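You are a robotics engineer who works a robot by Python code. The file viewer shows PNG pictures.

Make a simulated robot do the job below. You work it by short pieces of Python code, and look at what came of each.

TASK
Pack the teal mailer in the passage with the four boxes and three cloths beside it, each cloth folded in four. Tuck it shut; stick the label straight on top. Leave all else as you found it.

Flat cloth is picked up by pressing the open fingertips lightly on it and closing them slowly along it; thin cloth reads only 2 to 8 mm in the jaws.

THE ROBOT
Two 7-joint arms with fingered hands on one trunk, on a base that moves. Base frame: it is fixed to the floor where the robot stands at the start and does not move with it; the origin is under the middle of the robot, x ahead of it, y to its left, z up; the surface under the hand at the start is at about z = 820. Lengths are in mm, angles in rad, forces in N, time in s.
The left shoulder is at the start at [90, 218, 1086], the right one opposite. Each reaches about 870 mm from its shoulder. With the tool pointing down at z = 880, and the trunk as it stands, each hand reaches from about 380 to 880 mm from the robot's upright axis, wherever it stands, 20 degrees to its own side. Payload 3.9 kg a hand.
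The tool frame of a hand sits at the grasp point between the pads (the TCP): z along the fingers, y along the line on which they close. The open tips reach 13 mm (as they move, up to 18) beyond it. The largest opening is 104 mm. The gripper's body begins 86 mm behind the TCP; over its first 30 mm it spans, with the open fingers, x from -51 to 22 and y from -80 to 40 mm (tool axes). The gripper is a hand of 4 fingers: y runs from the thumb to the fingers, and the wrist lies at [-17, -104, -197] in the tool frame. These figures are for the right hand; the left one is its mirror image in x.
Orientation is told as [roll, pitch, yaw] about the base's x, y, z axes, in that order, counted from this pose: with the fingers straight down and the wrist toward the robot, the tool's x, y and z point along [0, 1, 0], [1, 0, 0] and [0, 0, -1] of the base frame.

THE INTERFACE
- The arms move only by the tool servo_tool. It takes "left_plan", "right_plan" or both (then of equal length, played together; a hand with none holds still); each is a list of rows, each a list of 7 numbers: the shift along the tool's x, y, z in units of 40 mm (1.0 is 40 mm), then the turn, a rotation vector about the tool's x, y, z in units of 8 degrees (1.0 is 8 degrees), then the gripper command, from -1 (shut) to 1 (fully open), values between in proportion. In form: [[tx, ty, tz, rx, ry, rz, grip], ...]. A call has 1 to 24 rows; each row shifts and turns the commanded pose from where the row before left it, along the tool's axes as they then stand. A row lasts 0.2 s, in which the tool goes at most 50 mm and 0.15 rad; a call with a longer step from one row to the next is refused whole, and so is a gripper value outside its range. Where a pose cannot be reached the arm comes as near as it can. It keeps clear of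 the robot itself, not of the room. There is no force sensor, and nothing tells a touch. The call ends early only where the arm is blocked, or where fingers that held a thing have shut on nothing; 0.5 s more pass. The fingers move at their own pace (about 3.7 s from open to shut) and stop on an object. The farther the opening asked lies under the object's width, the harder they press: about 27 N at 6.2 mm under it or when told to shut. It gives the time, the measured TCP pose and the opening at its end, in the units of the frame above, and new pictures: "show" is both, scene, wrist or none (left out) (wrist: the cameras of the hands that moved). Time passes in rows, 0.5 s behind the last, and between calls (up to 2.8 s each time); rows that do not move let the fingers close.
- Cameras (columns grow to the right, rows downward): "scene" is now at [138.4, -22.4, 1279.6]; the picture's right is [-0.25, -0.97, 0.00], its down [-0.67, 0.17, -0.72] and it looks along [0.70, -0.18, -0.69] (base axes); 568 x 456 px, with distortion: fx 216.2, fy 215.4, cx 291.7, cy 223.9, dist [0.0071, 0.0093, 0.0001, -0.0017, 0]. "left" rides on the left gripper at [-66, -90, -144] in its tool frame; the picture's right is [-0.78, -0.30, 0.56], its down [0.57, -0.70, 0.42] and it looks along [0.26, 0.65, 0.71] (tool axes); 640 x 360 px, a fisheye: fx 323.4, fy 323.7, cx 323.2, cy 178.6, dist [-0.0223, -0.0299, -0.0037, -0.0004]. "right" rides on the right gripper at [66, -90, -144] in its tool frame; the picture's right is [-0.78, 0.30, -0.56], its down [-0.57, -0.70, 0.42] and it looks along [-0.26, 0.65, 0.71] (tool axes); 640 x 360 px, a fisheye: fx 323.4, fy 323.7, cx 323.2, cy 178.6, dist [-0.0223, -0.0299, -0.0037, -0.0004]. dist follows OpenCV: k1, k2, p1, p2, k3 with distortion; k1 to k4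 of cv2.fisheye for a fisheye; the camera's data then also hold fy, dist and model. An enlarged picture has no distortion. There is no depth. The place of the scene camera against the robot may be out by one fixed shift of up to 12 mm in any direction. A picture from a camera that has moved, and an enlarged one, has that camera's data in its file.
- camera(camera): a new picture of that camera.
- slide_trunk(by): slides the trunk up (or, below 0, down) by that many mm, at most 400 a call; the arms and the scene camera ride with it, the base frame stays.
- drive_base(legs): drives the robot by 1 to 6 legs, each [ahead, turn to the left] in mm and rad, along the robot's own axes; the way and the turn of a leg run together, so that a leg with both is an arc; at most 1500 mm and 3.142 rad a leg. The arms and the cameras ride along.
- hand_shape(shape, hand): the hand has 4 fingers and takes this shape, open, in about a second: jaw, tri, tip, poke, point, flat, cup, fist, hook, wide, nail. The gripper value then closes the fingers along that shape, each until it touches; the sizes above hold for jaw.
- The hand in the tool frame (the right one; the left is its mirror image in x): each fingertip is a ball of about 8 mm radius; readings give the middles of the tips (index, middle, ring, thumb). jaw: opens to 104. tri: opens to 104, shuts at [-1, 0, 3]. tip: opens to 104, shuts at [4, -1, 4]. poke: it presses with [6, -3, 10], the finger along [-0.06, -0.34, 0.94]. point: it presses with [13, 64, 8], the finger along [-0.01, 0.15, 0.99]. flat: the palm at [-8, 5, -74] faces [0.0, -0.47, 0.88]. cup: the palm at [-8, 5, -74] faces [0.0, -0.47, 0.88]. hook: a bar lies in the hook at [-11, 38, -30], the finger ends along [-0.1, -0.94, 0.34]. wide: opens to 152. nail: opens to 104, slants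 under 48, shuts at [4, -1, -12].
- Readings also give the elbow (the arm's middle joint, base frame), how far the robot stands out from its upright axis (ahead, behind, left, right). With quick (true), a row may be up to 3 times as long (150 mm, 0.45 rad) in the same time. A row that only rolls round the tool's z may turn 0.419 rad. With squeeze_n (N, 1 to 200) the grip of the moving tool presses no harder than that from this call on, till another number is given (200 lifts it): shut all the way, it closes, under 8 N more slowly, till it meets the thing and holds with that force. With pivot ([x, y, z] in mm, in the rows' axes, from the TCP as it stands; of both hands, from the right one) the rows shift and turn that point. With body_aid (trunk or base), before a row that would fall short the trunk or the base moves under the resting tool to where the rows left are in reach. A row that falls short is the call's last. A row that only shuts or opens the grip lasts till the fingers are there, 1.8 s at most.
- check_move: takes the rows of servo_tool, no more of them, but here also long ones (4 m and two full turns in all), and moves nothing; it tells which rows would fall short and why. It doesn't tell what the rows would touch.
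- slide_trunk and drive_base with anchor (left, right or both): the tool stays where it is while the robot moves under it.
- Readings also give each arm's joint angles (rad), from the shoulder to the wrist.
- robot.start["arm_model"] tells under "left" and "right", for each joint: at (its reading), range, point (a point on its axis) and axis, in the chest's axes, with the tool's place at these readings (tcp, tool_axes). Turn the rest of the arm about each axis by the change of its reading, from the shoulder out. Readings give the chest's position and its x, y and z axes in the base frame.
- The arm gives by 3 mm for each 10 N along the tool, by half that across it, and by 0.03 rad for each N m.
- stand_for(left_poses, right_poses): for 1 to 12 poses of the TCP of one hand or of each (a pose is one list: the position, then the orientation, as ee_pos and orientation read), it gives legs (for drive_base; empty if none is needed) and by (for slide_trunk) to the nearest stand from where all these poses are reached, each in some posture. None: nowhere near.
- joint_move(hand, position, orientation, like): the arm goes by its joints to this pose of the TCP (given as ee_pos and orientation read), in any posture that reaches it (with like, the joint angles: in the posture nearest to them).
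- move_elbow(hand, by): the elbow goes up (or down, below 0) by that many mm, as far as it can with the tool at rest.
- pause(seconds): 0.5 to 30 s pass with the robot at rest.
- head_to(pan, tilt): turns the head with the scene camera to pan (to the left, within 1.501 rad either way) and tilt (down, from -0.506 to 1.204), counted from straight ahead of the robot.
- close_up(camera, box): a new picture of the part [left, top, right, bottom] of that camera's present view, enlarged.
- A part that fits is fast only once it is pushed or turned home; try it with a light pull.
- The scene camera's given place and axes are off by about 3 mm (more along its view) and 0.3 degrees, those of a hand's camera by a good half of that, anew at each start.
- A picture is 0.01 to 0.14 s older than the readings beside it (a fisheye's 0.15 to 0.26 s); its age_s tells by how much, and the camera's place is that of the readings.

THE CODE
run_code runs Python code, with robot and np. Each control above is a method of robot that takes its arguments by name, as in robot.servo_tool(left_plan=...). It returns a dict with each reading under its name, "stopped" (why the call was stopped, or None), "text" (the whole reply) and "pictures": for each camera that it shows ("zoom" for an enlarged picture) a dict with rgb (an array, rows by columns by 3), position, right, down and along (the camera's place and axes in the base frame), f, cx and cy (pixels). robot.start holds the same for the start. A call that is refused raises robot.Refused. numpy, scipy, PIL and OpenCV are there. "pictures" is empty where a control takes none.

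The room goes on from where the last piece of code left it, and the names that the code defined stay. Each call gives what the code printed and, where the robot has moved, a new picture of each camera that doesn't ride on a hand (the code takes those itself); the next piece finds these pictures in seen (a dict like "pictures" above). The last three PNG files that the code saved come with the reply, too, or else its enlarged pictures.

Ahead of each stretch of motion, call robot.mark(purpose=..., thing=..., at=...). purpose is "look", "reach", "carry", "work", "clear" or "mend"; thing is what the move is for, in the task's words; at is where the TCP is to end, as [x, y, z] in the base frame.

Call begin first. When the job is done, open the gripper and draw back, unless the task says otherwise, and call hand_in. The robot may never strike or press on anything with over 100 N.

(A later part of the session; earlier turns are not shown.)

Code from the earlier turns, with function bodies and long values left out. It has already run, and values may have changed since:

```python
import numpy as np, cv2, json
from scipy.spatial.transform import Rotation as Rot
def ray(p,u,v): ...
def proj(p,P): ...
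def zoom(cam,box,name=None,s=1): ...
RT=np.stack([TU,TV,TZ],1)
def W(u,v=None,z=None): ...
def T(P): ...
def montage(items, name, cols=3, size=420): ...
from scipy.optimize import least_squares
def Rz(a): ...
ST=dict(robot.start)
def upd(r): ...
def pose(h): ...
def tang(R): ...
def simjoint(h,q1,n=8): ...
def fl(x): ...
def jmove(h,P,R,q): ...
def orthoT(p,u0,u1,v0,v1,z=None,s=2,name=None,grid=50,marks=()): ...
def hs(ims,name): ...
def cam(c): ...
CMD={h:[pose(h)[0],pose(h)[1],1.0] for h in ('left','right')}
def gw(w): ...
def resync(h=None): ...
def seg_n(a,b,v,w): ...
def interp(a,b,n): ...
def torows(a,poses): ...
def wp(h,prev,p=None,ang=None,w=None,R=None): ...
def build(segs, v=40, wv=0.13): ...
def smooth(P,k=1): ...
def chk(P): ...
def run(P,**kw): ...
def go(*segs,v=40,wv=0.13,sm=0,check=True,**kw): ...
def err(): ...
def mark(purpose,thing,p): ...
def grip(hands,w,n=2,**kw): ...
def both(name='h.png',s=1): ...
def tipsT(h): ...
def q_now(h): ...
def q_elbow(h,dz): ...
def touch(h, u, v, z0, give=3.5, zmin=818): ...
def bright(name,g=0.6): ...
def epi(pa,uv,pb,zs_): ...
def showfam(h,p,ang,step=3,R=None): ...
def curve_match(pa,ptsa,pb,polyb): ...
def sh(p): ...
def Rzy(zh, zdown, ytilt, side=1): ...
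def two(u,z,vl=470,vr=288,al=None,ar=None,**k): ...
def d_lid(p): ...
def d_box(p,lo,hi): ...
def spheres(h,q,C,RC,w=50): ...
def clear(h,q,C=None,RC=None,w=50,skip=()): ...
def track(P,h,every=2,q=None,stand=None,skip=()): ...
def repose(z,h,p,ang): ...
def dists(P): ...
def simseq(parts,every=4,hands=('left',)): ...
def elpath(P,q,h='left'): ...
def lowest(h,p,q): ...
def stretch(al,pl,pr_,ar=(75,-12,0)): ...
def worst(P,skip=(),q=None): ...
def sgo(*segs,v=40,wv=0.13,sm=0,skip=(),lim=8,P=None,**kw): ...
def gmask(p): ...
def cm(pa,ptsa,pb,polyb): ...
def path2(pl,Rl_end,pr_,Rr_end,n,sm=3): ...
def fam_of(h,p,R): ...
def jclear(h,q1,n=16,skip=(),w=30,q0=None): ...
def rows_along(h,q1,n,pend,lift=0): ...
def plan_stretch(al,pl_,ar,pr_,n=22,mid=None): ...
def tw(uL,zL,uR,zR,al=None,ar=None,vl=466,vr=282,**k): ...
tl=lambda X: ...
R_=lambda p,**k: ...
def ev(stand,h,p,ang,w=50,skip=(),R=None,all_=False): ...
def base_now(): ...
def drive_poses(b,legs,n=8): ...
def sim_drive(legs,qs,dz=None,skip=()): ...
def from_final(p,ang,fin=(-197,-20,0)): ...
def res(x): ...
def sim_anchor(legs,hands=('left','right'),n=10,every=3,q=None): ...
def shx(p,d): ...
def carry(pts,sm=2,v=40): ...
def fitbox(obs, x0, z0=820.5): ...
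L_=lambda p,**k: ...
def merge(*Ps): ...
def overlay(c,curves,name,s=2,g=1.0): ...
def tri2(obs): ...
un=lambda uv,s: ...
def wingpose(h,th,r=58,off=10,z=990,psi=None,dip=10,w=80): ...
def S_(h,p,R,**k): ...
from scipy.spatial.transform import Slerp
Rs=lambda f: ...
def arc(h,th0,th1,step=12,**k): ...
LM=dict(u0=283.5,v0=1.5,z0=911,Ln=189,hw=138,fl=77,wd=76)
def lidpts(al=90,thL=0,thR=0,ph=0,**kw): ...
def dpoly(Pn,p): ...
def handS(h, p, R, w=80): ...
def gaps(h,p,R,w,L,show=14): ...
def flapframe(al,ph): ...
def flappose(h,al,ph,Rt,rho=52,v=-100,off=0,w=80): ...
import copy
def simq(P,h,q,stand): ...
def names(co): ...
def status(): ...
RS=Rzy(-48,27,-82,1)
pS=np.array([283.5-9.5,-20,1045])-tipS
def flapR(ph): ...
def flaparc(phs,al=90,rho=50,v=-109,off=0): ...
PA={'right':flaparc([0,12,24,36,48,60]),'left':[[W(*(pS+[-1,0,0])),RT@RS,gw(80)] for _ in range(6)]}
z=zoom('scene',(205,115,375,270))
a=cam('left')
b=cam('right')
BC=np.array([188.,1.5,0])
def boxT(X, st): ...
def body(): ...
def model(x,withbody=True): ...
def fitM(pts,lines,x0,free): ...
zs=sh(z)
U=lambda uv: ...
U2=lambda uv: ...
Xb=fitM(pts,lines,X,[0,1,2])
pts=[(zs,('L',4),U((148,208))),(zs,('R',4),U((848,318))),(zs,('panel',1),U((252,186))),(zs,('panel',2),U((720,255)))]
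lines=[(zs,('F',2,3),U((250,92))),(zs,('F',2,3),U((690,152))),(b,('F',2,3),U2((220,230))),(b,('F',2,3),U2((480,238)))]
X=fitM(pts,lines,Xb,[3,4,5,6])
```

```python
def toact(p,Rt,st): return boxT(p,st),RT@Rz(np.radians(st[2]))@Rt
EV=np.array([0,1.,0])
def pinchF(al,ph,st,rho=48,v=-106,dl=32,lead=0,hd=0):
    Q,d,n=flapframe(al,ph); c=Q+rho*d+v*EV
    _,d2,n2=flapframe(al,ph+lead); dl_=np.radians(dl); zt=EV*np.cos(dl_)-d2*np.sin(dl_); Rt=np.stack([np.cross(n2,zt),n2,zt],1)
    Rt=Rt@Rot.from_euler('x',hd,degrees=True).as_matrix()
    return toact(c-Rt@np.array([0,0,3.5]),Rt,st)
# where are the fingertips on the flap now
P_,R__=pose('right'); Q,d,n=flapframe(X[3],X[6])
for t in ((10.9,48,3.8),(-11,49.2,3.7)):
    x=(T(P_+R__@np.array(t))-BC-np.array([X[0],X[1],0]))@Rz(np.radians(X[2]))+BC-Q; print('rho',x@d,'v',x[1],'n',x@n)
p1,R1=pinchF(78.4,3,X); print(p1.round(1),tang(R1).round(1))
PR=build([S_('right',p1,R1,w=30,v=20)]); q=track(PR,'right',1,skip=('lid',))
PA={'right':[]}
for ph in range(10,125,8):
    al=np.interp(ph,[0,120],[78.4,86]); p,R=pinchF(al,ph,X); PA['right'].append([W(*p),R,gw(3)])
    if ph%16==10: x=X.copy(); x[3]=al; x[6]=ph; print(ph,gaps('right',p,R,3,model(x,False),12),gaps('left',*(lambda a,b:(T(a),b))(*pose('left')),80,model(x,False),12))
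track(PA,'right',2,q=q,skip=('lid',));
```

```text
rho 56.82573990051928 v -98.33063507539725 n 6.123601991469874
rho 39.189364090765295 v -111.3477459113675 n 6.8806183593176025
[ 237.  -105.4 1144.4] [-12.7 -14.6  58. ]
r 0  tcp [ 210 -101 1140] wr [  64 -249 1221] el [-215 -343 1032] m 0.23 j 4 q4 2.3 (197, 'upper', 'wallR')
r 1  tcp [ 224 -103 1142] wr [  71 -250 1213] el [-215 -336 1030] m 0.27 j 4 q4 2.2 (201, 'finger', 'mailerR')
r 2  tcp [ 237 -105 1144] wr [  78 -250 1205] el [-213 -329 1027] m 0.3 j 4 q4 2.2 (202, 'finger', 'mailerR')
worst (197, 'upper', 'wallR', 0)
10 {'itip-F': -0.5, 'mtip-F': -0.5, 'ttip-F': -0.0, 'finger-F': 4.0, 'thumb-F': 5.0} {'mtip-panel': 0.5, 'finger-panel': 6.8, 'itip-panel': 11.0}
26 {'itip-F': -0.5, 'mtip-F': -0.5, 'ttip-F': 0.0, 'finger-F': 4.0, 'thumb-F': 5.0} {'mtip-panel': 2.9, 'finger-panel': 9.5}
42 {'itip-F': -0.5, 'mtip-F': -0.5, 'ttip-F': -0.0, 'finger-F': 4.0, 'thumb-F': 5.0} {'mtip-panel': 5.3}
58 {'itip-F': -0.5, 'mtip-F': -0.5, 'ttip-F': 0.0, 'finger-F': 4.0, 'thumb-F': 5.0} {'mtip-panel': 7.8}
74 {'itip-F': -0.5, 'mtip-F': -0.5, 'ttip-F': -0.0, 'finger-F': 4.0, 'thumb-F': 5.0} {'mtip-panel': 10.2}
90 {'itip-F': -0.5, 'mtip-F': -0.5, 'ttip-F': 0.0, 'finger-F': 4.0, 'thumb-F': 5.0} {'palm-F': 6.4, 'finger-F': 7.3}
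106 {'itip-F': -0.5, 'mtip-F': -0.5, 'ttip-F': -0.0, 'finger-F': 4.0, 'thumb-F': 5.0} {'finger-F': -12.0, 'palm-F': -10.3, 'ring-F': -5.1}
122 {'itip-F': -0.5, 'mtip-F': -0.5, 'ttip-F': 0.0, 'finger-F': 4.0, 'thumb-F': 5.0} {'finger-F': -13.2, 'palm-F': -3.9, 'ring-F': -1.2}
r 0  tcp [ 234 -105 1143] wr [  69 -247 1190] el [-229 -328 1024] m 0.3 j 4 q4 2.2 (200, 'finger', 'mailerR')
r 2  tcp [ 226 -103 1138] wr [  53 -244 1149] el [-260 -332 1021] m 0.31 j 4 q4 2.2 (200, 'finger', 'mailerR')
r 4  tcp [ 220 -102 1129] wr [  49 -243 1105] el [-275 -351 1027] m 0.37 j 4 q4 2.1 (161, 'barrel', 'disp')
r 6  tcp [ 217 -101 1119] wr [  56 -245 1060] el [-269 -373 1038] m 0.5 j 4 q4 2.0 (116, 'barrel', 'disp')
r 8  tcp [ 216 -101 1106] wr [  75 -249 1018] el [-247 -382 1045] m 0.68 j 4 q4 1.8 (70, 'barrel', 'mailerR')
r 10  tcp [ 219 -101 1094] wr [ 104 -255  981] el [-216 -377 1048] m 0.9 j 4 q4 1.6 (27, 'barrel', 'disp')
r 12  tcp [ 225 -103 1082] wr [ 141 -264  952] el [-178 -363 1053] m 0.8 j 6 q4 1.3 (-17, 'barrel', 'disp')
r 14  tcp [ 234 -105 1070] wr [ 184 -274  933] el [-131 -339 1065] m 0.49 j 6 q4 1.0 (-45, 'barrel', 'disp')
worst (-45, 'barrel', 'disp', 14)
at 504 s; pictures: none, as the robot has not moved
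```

```python
mark('mend','front flap of the teal mailer',p1)
p1,R1=pinchF(78.6,3,X,rho=47,v=-105)
sgo(S_('right',p1,R1,w=30,v=20),skip=('lid',)); status(); err()
def snap(X,box=(205,115,375,270),hands='lr',s=1.7):
    global zs,ca,cb
    zs=sh(zoom('scene',box)); overlay(zs,model(X),'a.png',s)
    if 'l' in hands: ca=cam('left'); overlay(ca,model(X),'l.png',1.5,0.8)
    if 'r' in hands: cb=cam('right'); overlay(cb,model(X),'b.png',1.5,0.8)
snap(X,hands='r')
```

```text
clear {'right': (198, 'upper', 'wallR', 0)}
t 505.3 stopped None
left T [ 244.4  -13.5 1005.7] ypr [-30.8 -62.  -15.5] grip 78.7 tri elbow [-239.  263. 1014.] q [ 0.06  0.22 -0.29  1.81  1.72 -0.4  -1.28]
right T [ 238.7 -104.8 1144.1] ypr [-12.9 -14.2  58. ] grip 63.4 tri elbow [-212. -328. 1027.] q [ 0.13  0.35 -0.22  2.21  0.5  -0.9   0.98]
base [-355.  -14.] 0.5 chest z 1295.6 out [660.0, 240.0, 340.0, 380.0]
left meas-cmd [ 0.6  0.2 -0.6] rot [-0.14  0.   -0.24] w 78.7 tips [[-10.7, 47.7, 4.4], [10.6, 49.7, 3.0], [30.3, -6.9, -54.6], [-0.1, -47.6, 3.8]]
right meas-cmd [ 0.5 -0.1  0.5] rot [ 0.03  0.19 -0.19] w 63.4 tips [[11.8, 49.6, 4.0], [-11.0, 49.2, 3.7], [-29.9, -6.7, -53.8], [-0.4, -26.4, 2.8]]
at 506 s; pictures: scene, a.png, b.png
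```

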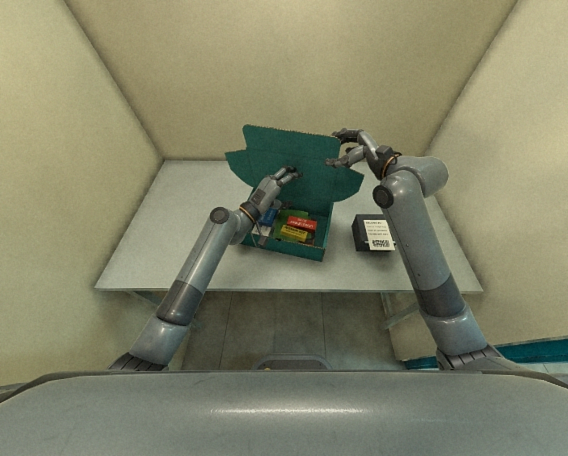

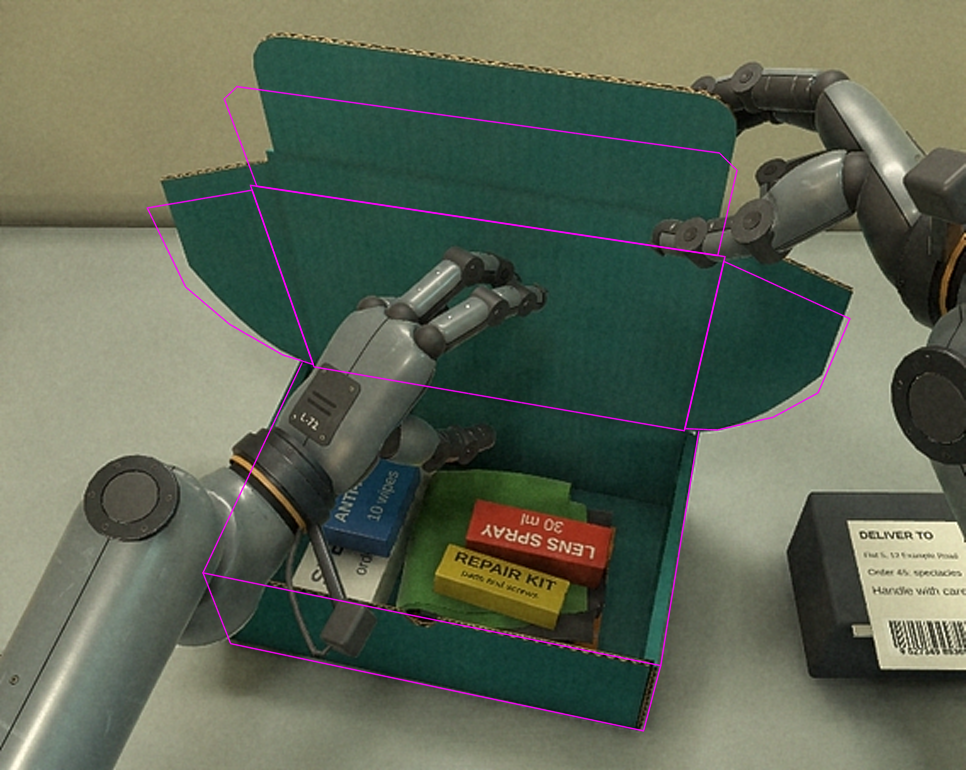

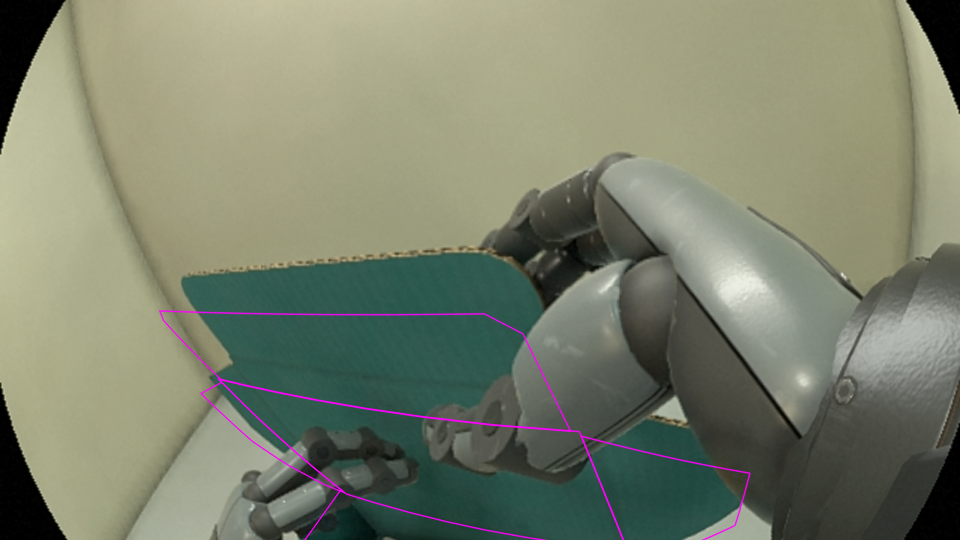

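```python
pts=[(zs,('L',4),U((162,181))),(zs,('R',4),U((852,289))),(zs,('panel',1),U((268,152)))]
lines=[(zs,('F',2,3),U((285,36))),(zs,('F',2,3),U((690,91))),(cb,('F',2,3),U2((200,273))),(cb,('F',2,3),U2((470,249)))]
X=fitM(pts,lines,X,[3,4,5,6])
P_,R__=pose('right'); print(gaps('right',T(P_),R__,84,model(X,False)))
print({k:v for k,v in ST.items() if 'right' in k})
```

```text
fit [ 29.5  10.7 -12.7  87.1   1.3   3.8   3.8] res [-0.6 -0.3  0.1  0.  -1.  -0.6 -1.8 -1.  -1.1  1.6]
{'itip-F': 4.5, 'mtip-F': 6.9, 'ring-F': 7.3, 'finger-F': 7.7}
{'right_ee_pos': [711.4, -248.2, 1144.1], 'right_orientation': [1.012, -0.248, -0.354], 'right_grip_width': 63.4, 'right_shape': 'tri', 'right_fingertips': [[11.8, 49.6, 4.0], [-11.0, 49.2, 3.7], [-29.9, -6.7, -53.8], [-0.4, -26.4, 2.8]], 'right_joint angles': [0.131, 0.346, -0.216, 2.206, 0.504, -0.901, 0.983], 'right_elbow': [236.0, -412.0, 1026.7], "right joints allow a turn about the tool's z of": [1.396, -0.524]}
at 506 s; pictures: none, as the robot has not moved
```

```python
p1,R1=pinchF(87,3,X,rho=47,v=-105)
mark('reach','front flap of the teal mailer',p1)
sgo(S_('right',p1,R1,w=86,v=20),skip=('lid',))
grip('right',0,2,squeeze_n=24); status(); err()
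snap(X,hands='r')
```

```text
clear {'right': (195, 'fore', 'disp', 1)}
t 511.5 stopped None
left T [ 244.3  -13.5 1005.6] ypr [-30.8 -62.  -15.5] grip 78.7 tri elbow [-239.  263. 1014.] q [ 0.06  0.22 -0.29  1.81  1.72 -0.4  -1.28]
right T [ 272.5 -112.6 1148.8] ypr [-12.8  -6.1  57.9] grip 0.0 tri elbow [-167. -332. 1044.] q [ 0.28  0.37 -0.17  2.08  0.62 -1.03  1.05]
base [-355.  -14.] 0.5 chest z 1295.6 out [660.0, 240.0, 340.0, 380.0]
left meas-cmd [ 0.5  0.2 -0.7] rot [-0.14  0.   -0.24] w 78.7 tips [[-10.7, 47.7, 4.4], [10.6, 49.7, 3.0], [30.3, -6.9, -54.6], [-0.1, -47.6, 3.8]]
right meas-cmd [ 0.6 -0.3  0.5] rot [-0.1  -0.11 -0.14] w 0.0 tips [[7.4, 2.8, 3.8], [-11.7, 3.1, 2.6], [-30.3, -7.0, -57.6], [-0.1, -10.0, 2.6]]
at 511 s; pictures: scene, a.png, b.png
```

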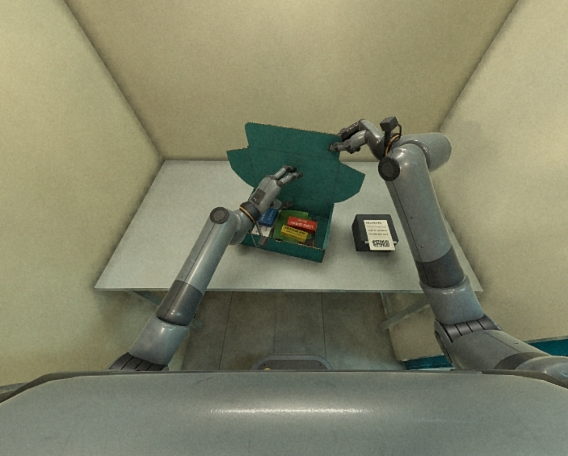

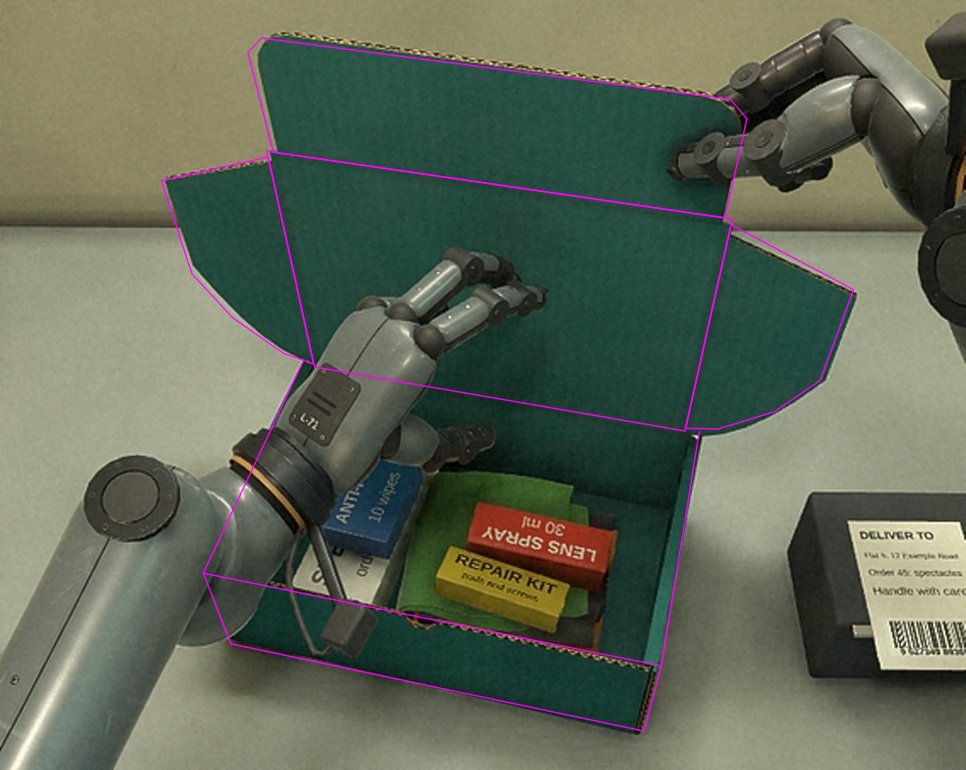

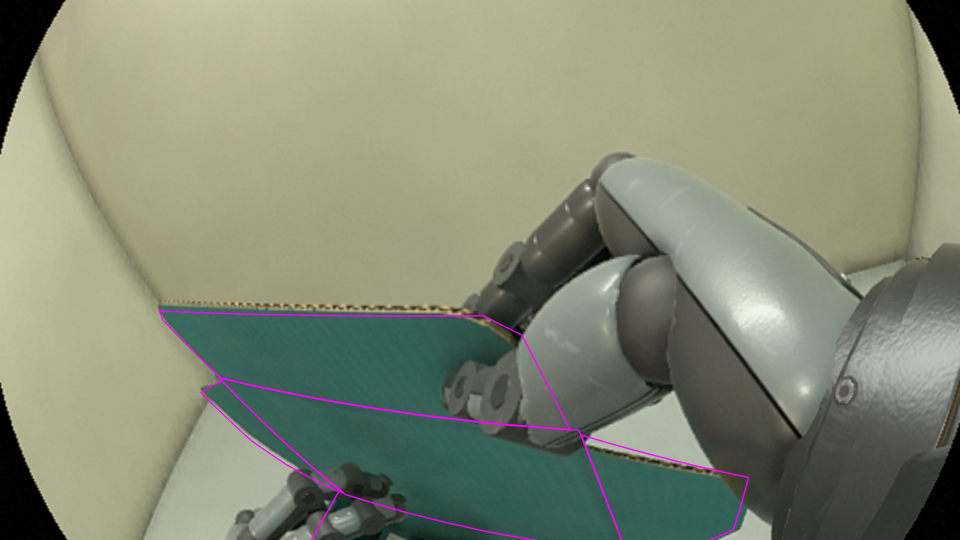

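```python
def pinchrows(lst,st,**k):
    out=[]
    for al,ph,ld in lst:
        p,R=pinchF(al,ph,st,rho=47,v=-105,lead=ld,**k); out.append([W(*p),R,gw(0)])
    return out
PA={'right':pinchrows([(87,6,4),(86.8,12,6),(86.6,19,6),(86.4,27,6),(86.2,35,6)],X)}
mark('work','front flap of the teal mailer',T(PA['right'][-1][0]))
sgo(P=PA,skip=('lid',)); status(); err()
X[3]=86.2; X[6]=35; X[4]=X[5]=0; snap(X,hands='r')
```

```text
clear {'right': (180, 'barrel', 'disp', 4)}
t 513.0 stopped None
left T [ 242.5  -13.5 1006.7] ypr [-30.9 -62.1 -15.4] grip 78.7 tri elbow [-239.  262. 1014.] q [ 0.06  0.22 -0.29  1.81  1.72 -0.4  -1.28]
right T [ 241.4 -105.5 1143.9] ypr [-12.9 -44.7  58.5] grip 0.0 tri elbow [-249. -343. 1026.] q [ 0.01  0.4  -0.31  2.13  0.48 -0.28  0.6 ]
base [-355.  -14.] 0.5 chest z 1295.6 out [640.0, 240.0, 340.0, 400.0]
left meas-cmd [-1.3  0.2  0.4] rot [-0.15 -0.12 -0.19] w 78.7 tips [[-10.7, 47.7, 4.4], [10.6, 49.7, 3.0], [30.3, -6.9, -54.6], [-0.1, -47.6, 3.8]]
right meas-cmd [-3.   0.6  6.4] rot [0.37 0.03 0.16] w 0.0 tips [[6.9, 6.5, 4.2], [-11.2, 1.2, 2.9], [-30.6, -4.0, -63.1], [2.4, -9.0, 1.6]]
at 513 s; pictures: scene, a.png, b.png
```

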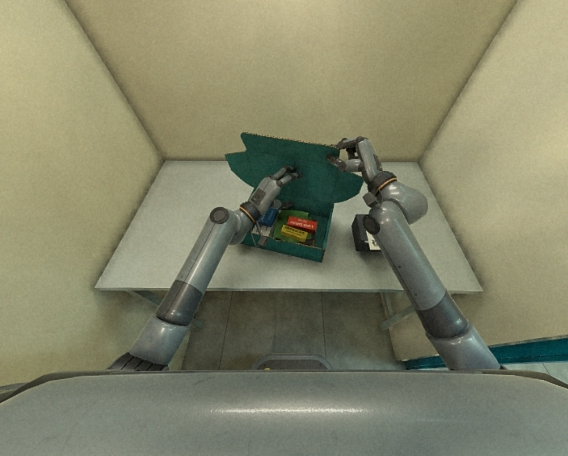

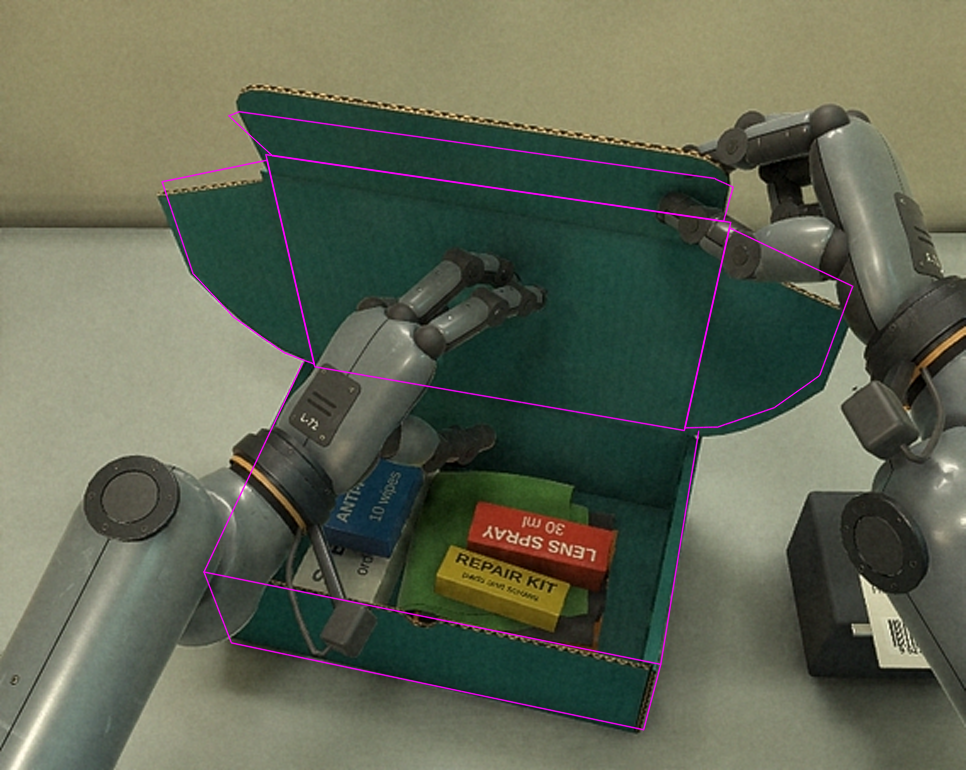

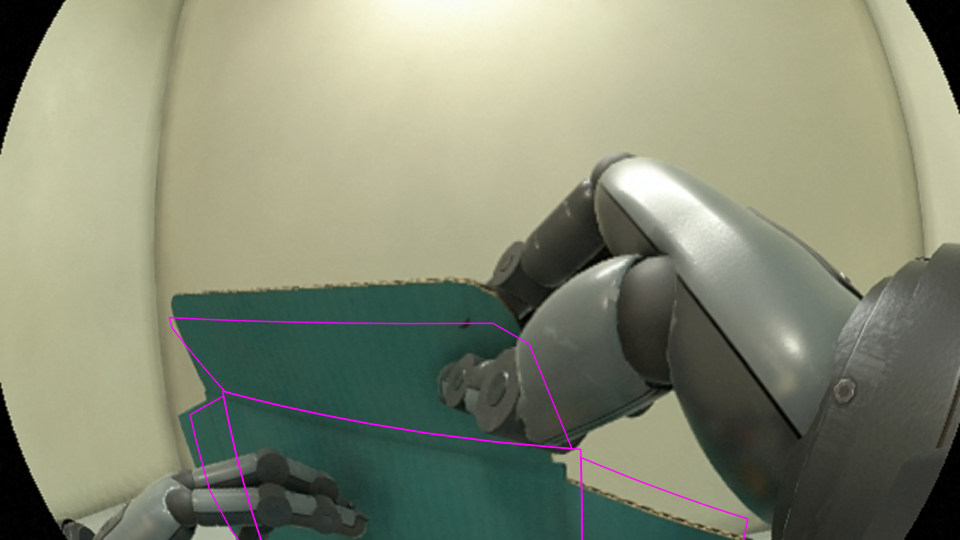

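```python
pts=[(zs,('L',4),U((159,196))),(zs,('panel',1),U((262,173))),(cb,('panel',2),U2((566,463))),(cb,('panel',1),U2((206,396))),(cb,('L',4),U2((180,416)))]
lines=[(zs,('F',2,3),U((260,87))),(zs,('F',2,3),U((690,152))),(cb,('F',2,3),U2((200,294))),(cb,('F',2,3),U2((440,280))),(zs,('R',4,5),U((825,300)))]
X=fitM(pts,lines,X,[3,4,5,6])
P_,R__=pose('right'); print(gaps('right',T(P_),R__,0,model(X,False)));  P_,R__=pose('left'); print(gaps('left',T(P_),R__,80,model(X,False)))
Q,d,n=flapframe(X[3],X[6]); P_,R__=pose('right')
for t in ST['right_fingertips']:
    x=(T(P_+R__@np.array(t))-BC-np.array([X[0],X[1],0]))@Rz(np.radians(X[2]))+BC-Q; print('rho %.1f v %.1f n %.1f'%(x@d,x[1],x@n))
overlay(zs,model(X),'a.png',1.7); overlay(cb,model(X),'b.png',1.5,0.8)
```

```text
fit [ 29.5  10.7 -12.7  81.4  -1.6   5.6   6.3] res [-1.8 -1.3 -2.6 -0.3  2.6  2.9  0.  -0.2  0.3  1.3  3.6  6.3 -3.3 -7.1
  0. ]
{'finger-F': -8.5, 'itip-F': -7.2, 'mtip-F': -2.8, 'ttip-F': 2.2, 'thumb-F': 10.0}
{'mtip-panel': 5.6, 'finger-panel': 12.5}
rho 55.5 v -100.9 n -1.7
rho 40.1 v -111.5 n 1.0
rho 53.2 v -177.8 n -12.6
rho 45.7 v -105.4 n -13.9
at 513 s; pictures: a.png, b.png
```

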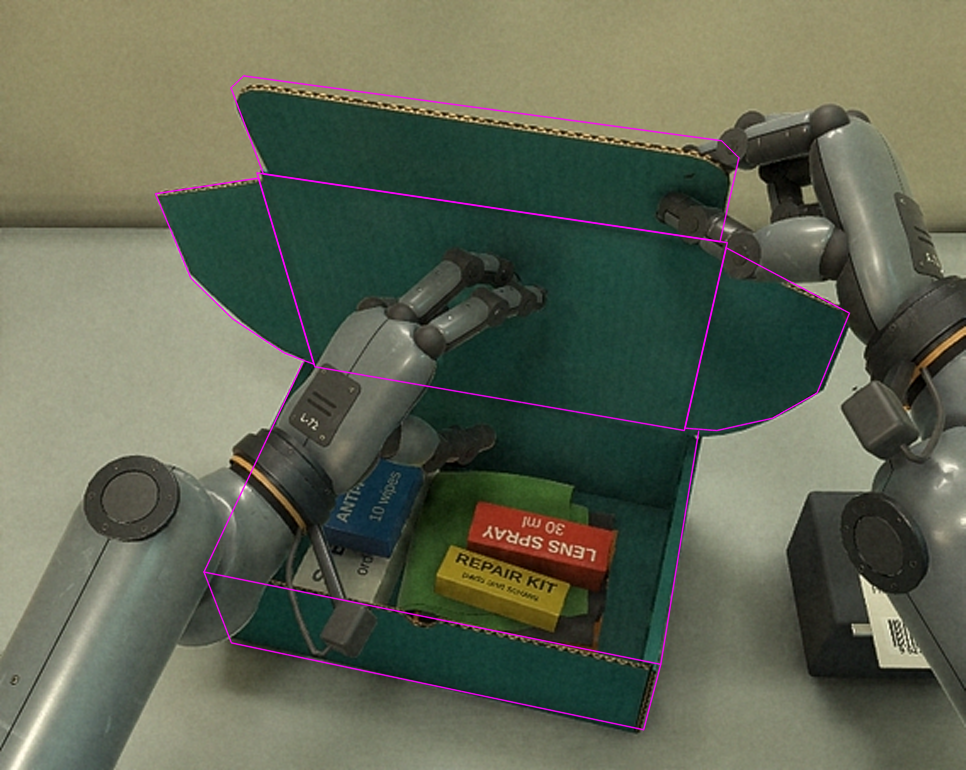

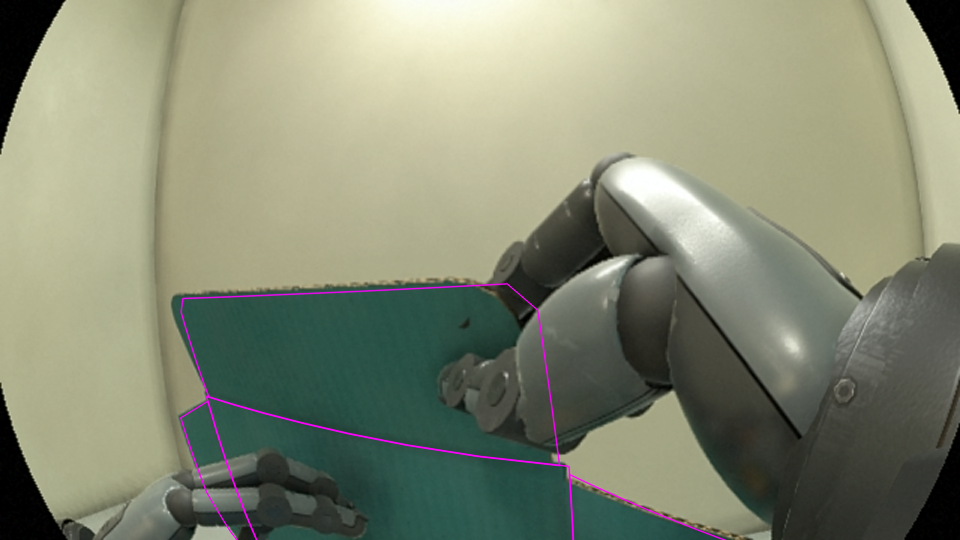

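```python
PA={'right':pinchrows([(87,40,2),(87.5,45,-1),(87.5,50,-3),(87.5,55,-4)],X)}
mark('work','front flap of the teal mailer',T(PA['right'][-1][0]))
sgo(P=PA,skip=('lid',)); status(); err()
X[3]=86.5; X[6]=52; X[4]=X[5]=0; snap(X,hands='r')
```

```text
clear {'right': (149, 'barrel', 'disp', 3)}
t 514.2 stopped None
left T [ 241.6  -12.6 1007.1] ypr [-30.8 -62.1 -15.5] grip 78.7 tri elbow [-239.  262. 1014.] q [ 0.06  0.22 -0.29  1.81  1.72 -0.4  -1.28]
right T [ 234.2 -103.5 1137.6] ypr [-13.6 -54.1  59. ] grip 0.0 tri elbow [-257. -356. 1030.] q [-0.02  0.45 -0.36  2.08  0.48 -0.05  0.5 ]
base [-355.  -14.] 0.5 chest z 1295.6 out [640.0, 240.0, 340.0, 410.0]
left meas-cmd [-2.2  1.1  0.8] rot [-0.17 -0.11 -0.19] w 78.7 tips [[-10.7, 47.7, 4.4], [10.6, 49.7, 3.0], [30.3, -6.9, -54.6], [-0.1, -47.6, 3.8]]
right meas-cmd [-4.2  1.3 11.4] rot [ 0.45 -0.71 -0.06] w 0.0 tips [[6.7, 6.4, 4.9], [-10.7, 2.1, 3.5], [-30.6, -4.0, -63.1], [1.7, -8.0, 1.3]]
at 514 s; pictures: scene, a.png, b.png
```

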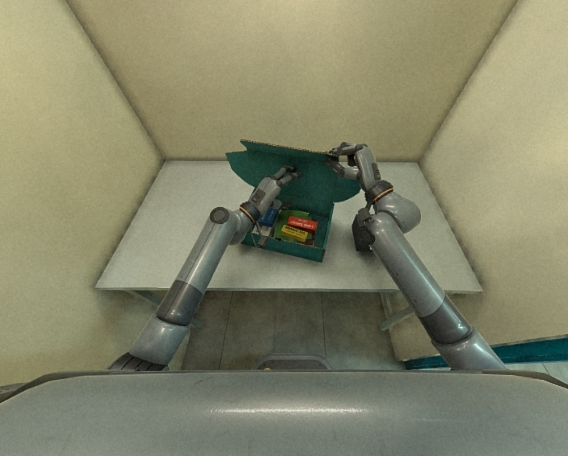

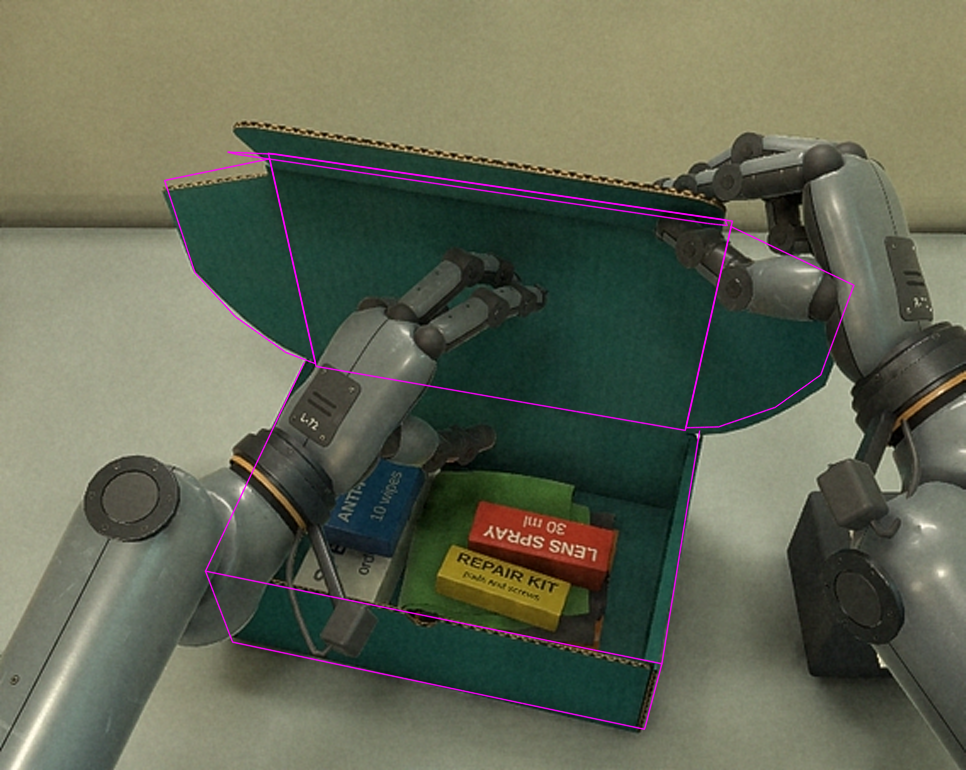

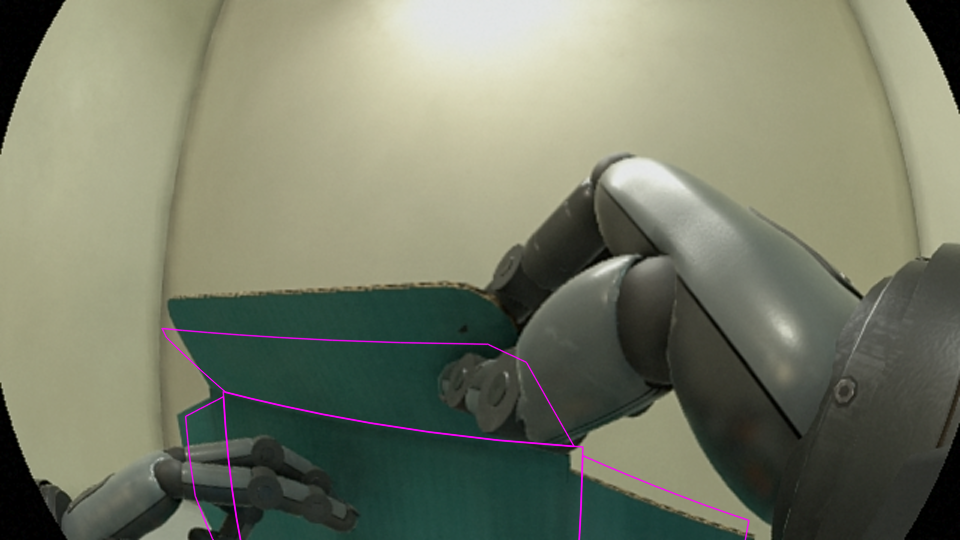

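```python
for i in range(2):
    r=upd(robot.pause(seconds=1.0)); print(ST['time']); err()
print(r['text'][:1500])
MM=montage([('scene',332,158,22),('left',400,80,80),('right',350,260,80),('scene',247,150,22)],'a.png',2,520)
```

```text
515.2
left meas-cmd [-2.1  0.7  0.9] rot [-0.15 -0.12 -0.19] w 78.7 tips [[-10.7, 47.7, 4.4], [10.6, 49.7, 3.0], [30.3, -6.9, -54.6], [-0.1, -47.6, 3.8]]
right meas-cmd [-4.   1.2 11.1] rot [ 0.42 -0.82 -0.11] w 0.0 tips [[6.7, 6.4, 4.9], [-10.7, 2.1, 3.5], [-30.6, -4.0, -63.1], [1.7, -8.0, 1.3]]
516.2
left meas-cmd [-2.   0.7  0.9] rot [-0.15 -0.12 -0.19] w 78.7 tips [[-10.7, 47.7, 4.4], [10.6, 49.7, 3.0], [30.3, -6.9, -54.6], [-0.1, -47.6, 3.8]]
right meas-cmd [-3.9  1.1 10.9] rot [ 0.42 -0.82 -0.11] w 0.0 tips [[6.7, 6.4, 4.9], [-10.7, 2.1, 3.5], [-30.6, -4.0, -63.1], [1.7, -8.0, 1.3]]
time: 516.2
left_ee_pos: [726.2, -157.5, 1007.2]
left_orientation: [-0.269, -1.084, -0.668]
left_grip_width: 78.7
left_shape: tri
left_fingertips: [[-10.7, 47.7, 4.4], [10.6, 49.7, 3.0], [30.3, -6.9, -54.6], [-0.1, -47.6, 3.8]]
left_joint angles: [0.059, 0.222, -0.29, 1.806, 1.723, -0.405, -1.279]
left_elbow: [285.0, 177.9, 1014.0]
right_ee_pos: [707.3, -246.5, 1137.1]
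right_orientation: [1.03, -0.946, -0.367]
right_grip_width: 0.0
right_shape: tri
right_fingertips: [[6.7, 6.4, 4.9], [-10.7, 2.1, 3.5], [-30.6, -4.0, -63.1], [1.7, -8.0, 1.3]]
right_joint angles: [-0.016, 0.452, -0.363, 2.082, 0.482, -0.049, 0.503]
right_elbow: [187.0, -433.0, 1031.1]
trunk travel left (down, up): [-749.0, 191.0]
robot x, y, heading: [133.8, -81.8, -0.12]
stands out: [640.0, 240.0, 340.0, 410.0]
chest position: [133.1, -82.6, 1295.6]
chest axes: [[0.9927, -0.1207, 0.0023], [0.1207, 0.9927, -0.0007], [-0.0022, 0.001, 1.0]]
head pan, tilt: [0.002, 0.949]
at 516 s; pictures: scene, a.png
```

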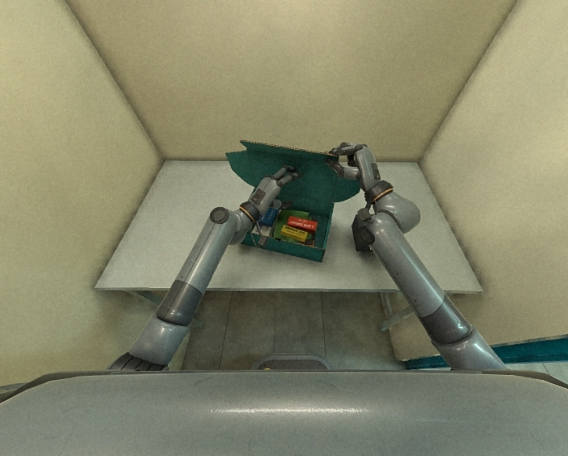

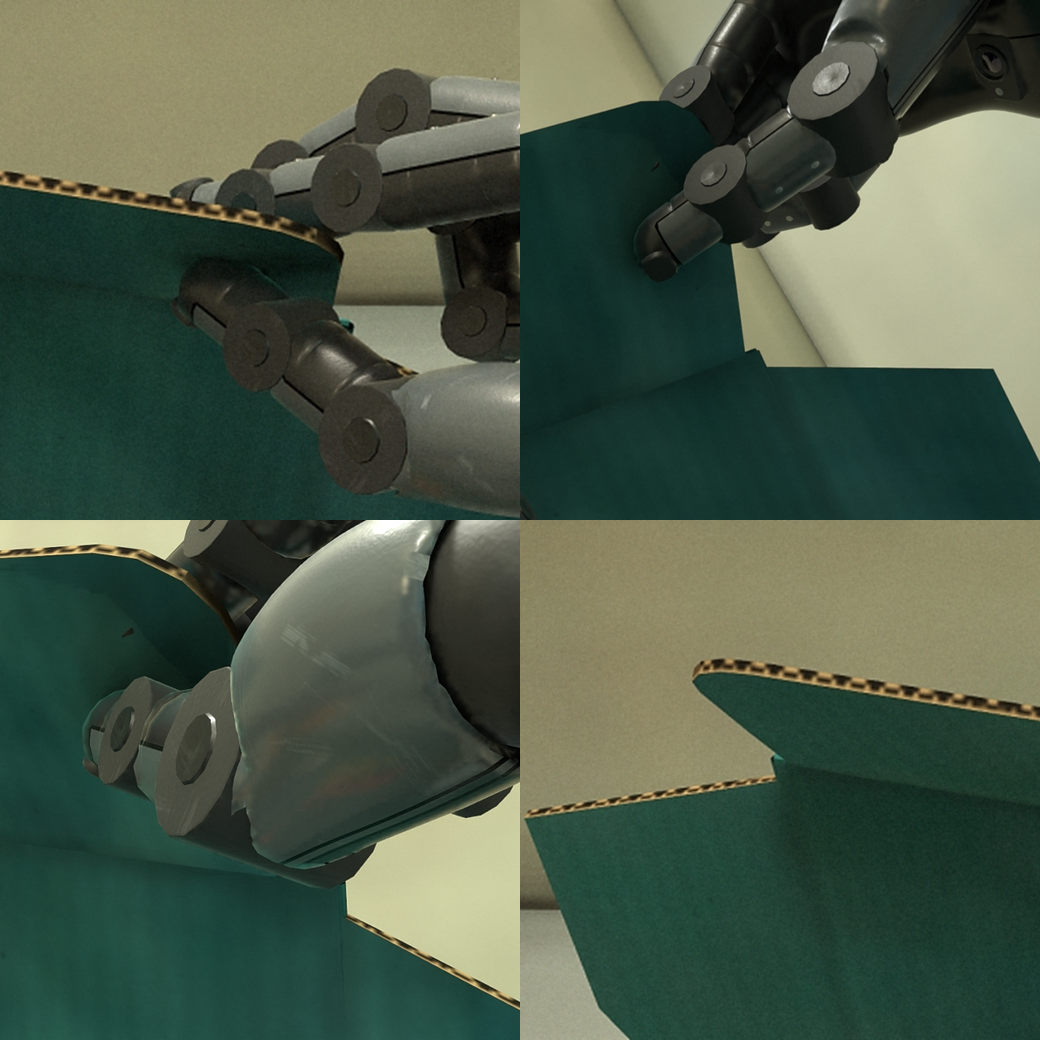

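```python
def wingframe(h,al,th,s):
    sg=1 if h=='left' else -1; a=np.radians(al); t=np.radians(th); e=np.array([-np.cos(a),0,np.sin(a)]); nin=np.array([-np.sin(a),0,-np.cos(a)])
    Hh=np.array([LM['u0'],LM['v0']+sg*LM['hw'],LM['z0']])+s*e
    return Hh,sg*EV*np.cos(t)+nin*np.sin(t),-nin*np.cos(t)+sg*EV*np.sin(t),e
def pinchW(h,al,th,st,r=54,s=120,dip=30,hand=None,back=0,yoff=0):
    Hh,d,n,e=wingframe(h,al,th,s); _,d2,n2,_=wingframe(h,al,th if hand is None else hand,s)
    dp=np.radians(dip); zt=-d2*np.cos(dp)-e*np.sin(dp); Rt=np.stack([np.cross(n2,zt),n2,zt],1)
    return toact(Hh+r*d-Rt@np.array([0,yoff,3.5+back]),Rt,st)
X[3]=87; X[6]=30
CMD0=copy.deepcopy(CMD)
for dip in (15,30,45):
    pw,Rw=pinchW('left',87,0,X,dip=dip,back=45); print(dip,pw.round(0),tang(Rw).round(0))
    sl_=Slerp([0,1],Rot.from_matrix([CMD['left'][1],Rw]))
    PL=smooth(build([S_('left',(225,50,1005),sl_(0.15).as_matrix(),w=50),S_('left',(245,170,1025),sl_(0.55).as_matrix()),S_('left',(300,255,1045),sl_(0.9).as_matrix()),S_('left',pw,Rw)]),1)
    o=simq(PL,'left',q_now('left'),None); print(len(PL['left']),o[1:],min(min(gaps('left',T(p[0]),p[1],(p[2]+1)*52,model(X,False),40).values(),default=40) for p in PL['left']))
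    for h in ('left','right'):
        PW={h:[[W(*pinchW(h,87,t,X,dip=dip,hand=hh)[0]),pinchW(h,87,t,X,dip=dip,hand=hh)[1],gw(0)] for t,hh in [(0,0),(5,12),(12,25),(25,38),(40,45),(60,50),(90,50),(120,50)]]}
        q0=o[0] if h=='left' else q_now('right')
        if h=='right':
            sl2=Slerp([0,1],Rot.from_matrix([CMD['right'][1],PW[h][0][1]])); PW[h]=interp(CMD['right'],PW[h][0],10)+PW[h]
        print('   ',h,simq(PW,h,q0,None)[1:])
```

```text
15 [ 356.  226. 1043.] [-13.  -3. -75.]
13 (False, np.float64(0.03), array([  -3.,  307., 1249.]), np.float64(291.0), np.float64(390.0)) 17.0
    left (False, np.float64(0.03), array([ -29.,  240., 1147.]), np.float64(240.0), np.float64(291.0))
    right (True, np.float64(0.17), array([-102., -419., 1151.]), np.float64(367.0), np.float64(501.0))
30 [ 355.  221. 1055.] [-13.  -3. -60.]
12 (True, np.float64(0.6), array([ -56.,  355., 1177.]), np.float64(294.0), np.float64(406.0)) 12.4
    left (True, np.float64(0.6), array([-241.,  272., 1016.]), np.float64(272.0), np.float64(411.0))
    right (True, np.float64(0.03), array([-313., -122., 1031.]), np.float64(122.0), np.float64(426.0))
45 [ 352.  214. 1065.] [-13.  -3. -45.]
11 (True, np.float64(0.56), array([ -75.,  374., 1171.]), np.float64(298.0), np.float64(414.0)) 7.0
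    left (True, np.float64(0.57), array([-194.,  323., 1044.]), np.float64(323.0), np.float64(400.0))
    right (True, np.float64(0.31), array([-249., -196., 1010.]), np.float64(196.0), np.float64(387.0))
at 516 s; pictures: none, as the robot has not moved
```

```python
pw,Rw=pinchW('left',87,0,X,dip=40,back=48)
sl_=Slerp([0,1],Rot.from_matrix([CMD['left'][1],Rw]))
PL=smooth(build([S_('left',(222,50,1005),sl_(0.15).as_matrix(),w=50),S_('left',(240,175,1030),sl_(0.55).as_matrix()),S_('left',(298,258,1055),sl_(0.9).as_matrix()),S_('left',pw,Rw)]),1)
n=len(PL['left']); print(n,[min(gaps('left',T(p[0]),p[1],(p[2]+1)*52,model(X,False),40).values(),default=40) for p in PL['left']])
PL['right']=pinchrows([(87,55+11*(i+1)/n,-4-2*(i+1)/n) for i in range(n)],X)
mark('work','front flap of the teal mailer',T(PL['right'][-1][0]))
sgo(P=PL,skip=('lid','mailerF','mailerB','mailerL','mailerR')); status(); err()
def phi_from_tcp(st):
    P_,R__=pose('right'); c=(T(P_+R__@np.array([0,-2.5,3.5]))-BC-np.array([st[0],st[1],0]))@Rz(np.radians(st[2]))+BC
    du,dz=LM['u0']-c[0],c[2]-LM['z0']; D=np.hypot(du,dz); ph=np.arccos(np.clip((D*D-189**2-47**2)/(2*189*47),-1,1)); al=np.arctan2(dz,du)+np.arctan2(47*np.sin(ph),189+47*np.cos(ph))
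    return np.degrees([al,ph]).round(1)
X[3],X[6]=phi_from_tcp(X); print(X); snap(X)
```

```text
12 [36.7, 40, 40, 40, 40, 40, 40, 38.5, 33.9, 26.3, 11.2, 24.0]
clear {'left': (121, 'barrel', 'wallL', 9), 'right': (119, 'barrel', 'disp', 11)}
t 519.8 stopped None
left T [ 354.2  219.  1063.2] ypr [-12.8  -3.2 -50.2] grip 49.9 tri elbow [ -67.  366. 1169.] q [ 0.76  0.72 -0.26  1.08  1.69 -1.13  0.02]
right T [ 229.5 -102.6 1125.8] ypr [-13.7 -63.8  59.4] grip 0.0 tri elbow [-255. -372. 1039.] q [-0.01  0.52 -0.44  2.    0.46  0.2   0.44]
base [-355.  -14.] 0.5 chest z 1295.4 out [780.0, 240.0, 470.0, 430.0]
left meas-cmd [ 0.5  0.3 -0.7] rot [-0.23 -0.16 -0.14] w 49.9 tips [[-10.0, 33.3, 3.5], [11.6, 33.0, 4.1], [30.3, -6.9, -54.6], [0.1, -34.2, 2.5]]
right meas-cmd [-3.   0.8  8.4] rot [ 0.43 -0.95  0.28] w 0.0 tips [[7.7, 4.6, 5.0], [-11.5, 3.8, 4.0], [-30.6, -4.0, -63.1], [1.2, -8.5, 1.4]]
[ 29.45056159  10.69247178 -12.69615771  84.7          0.
   0.          54.6       ]
at 520 s; pictures: scene, a.png, l.png, b.png
```

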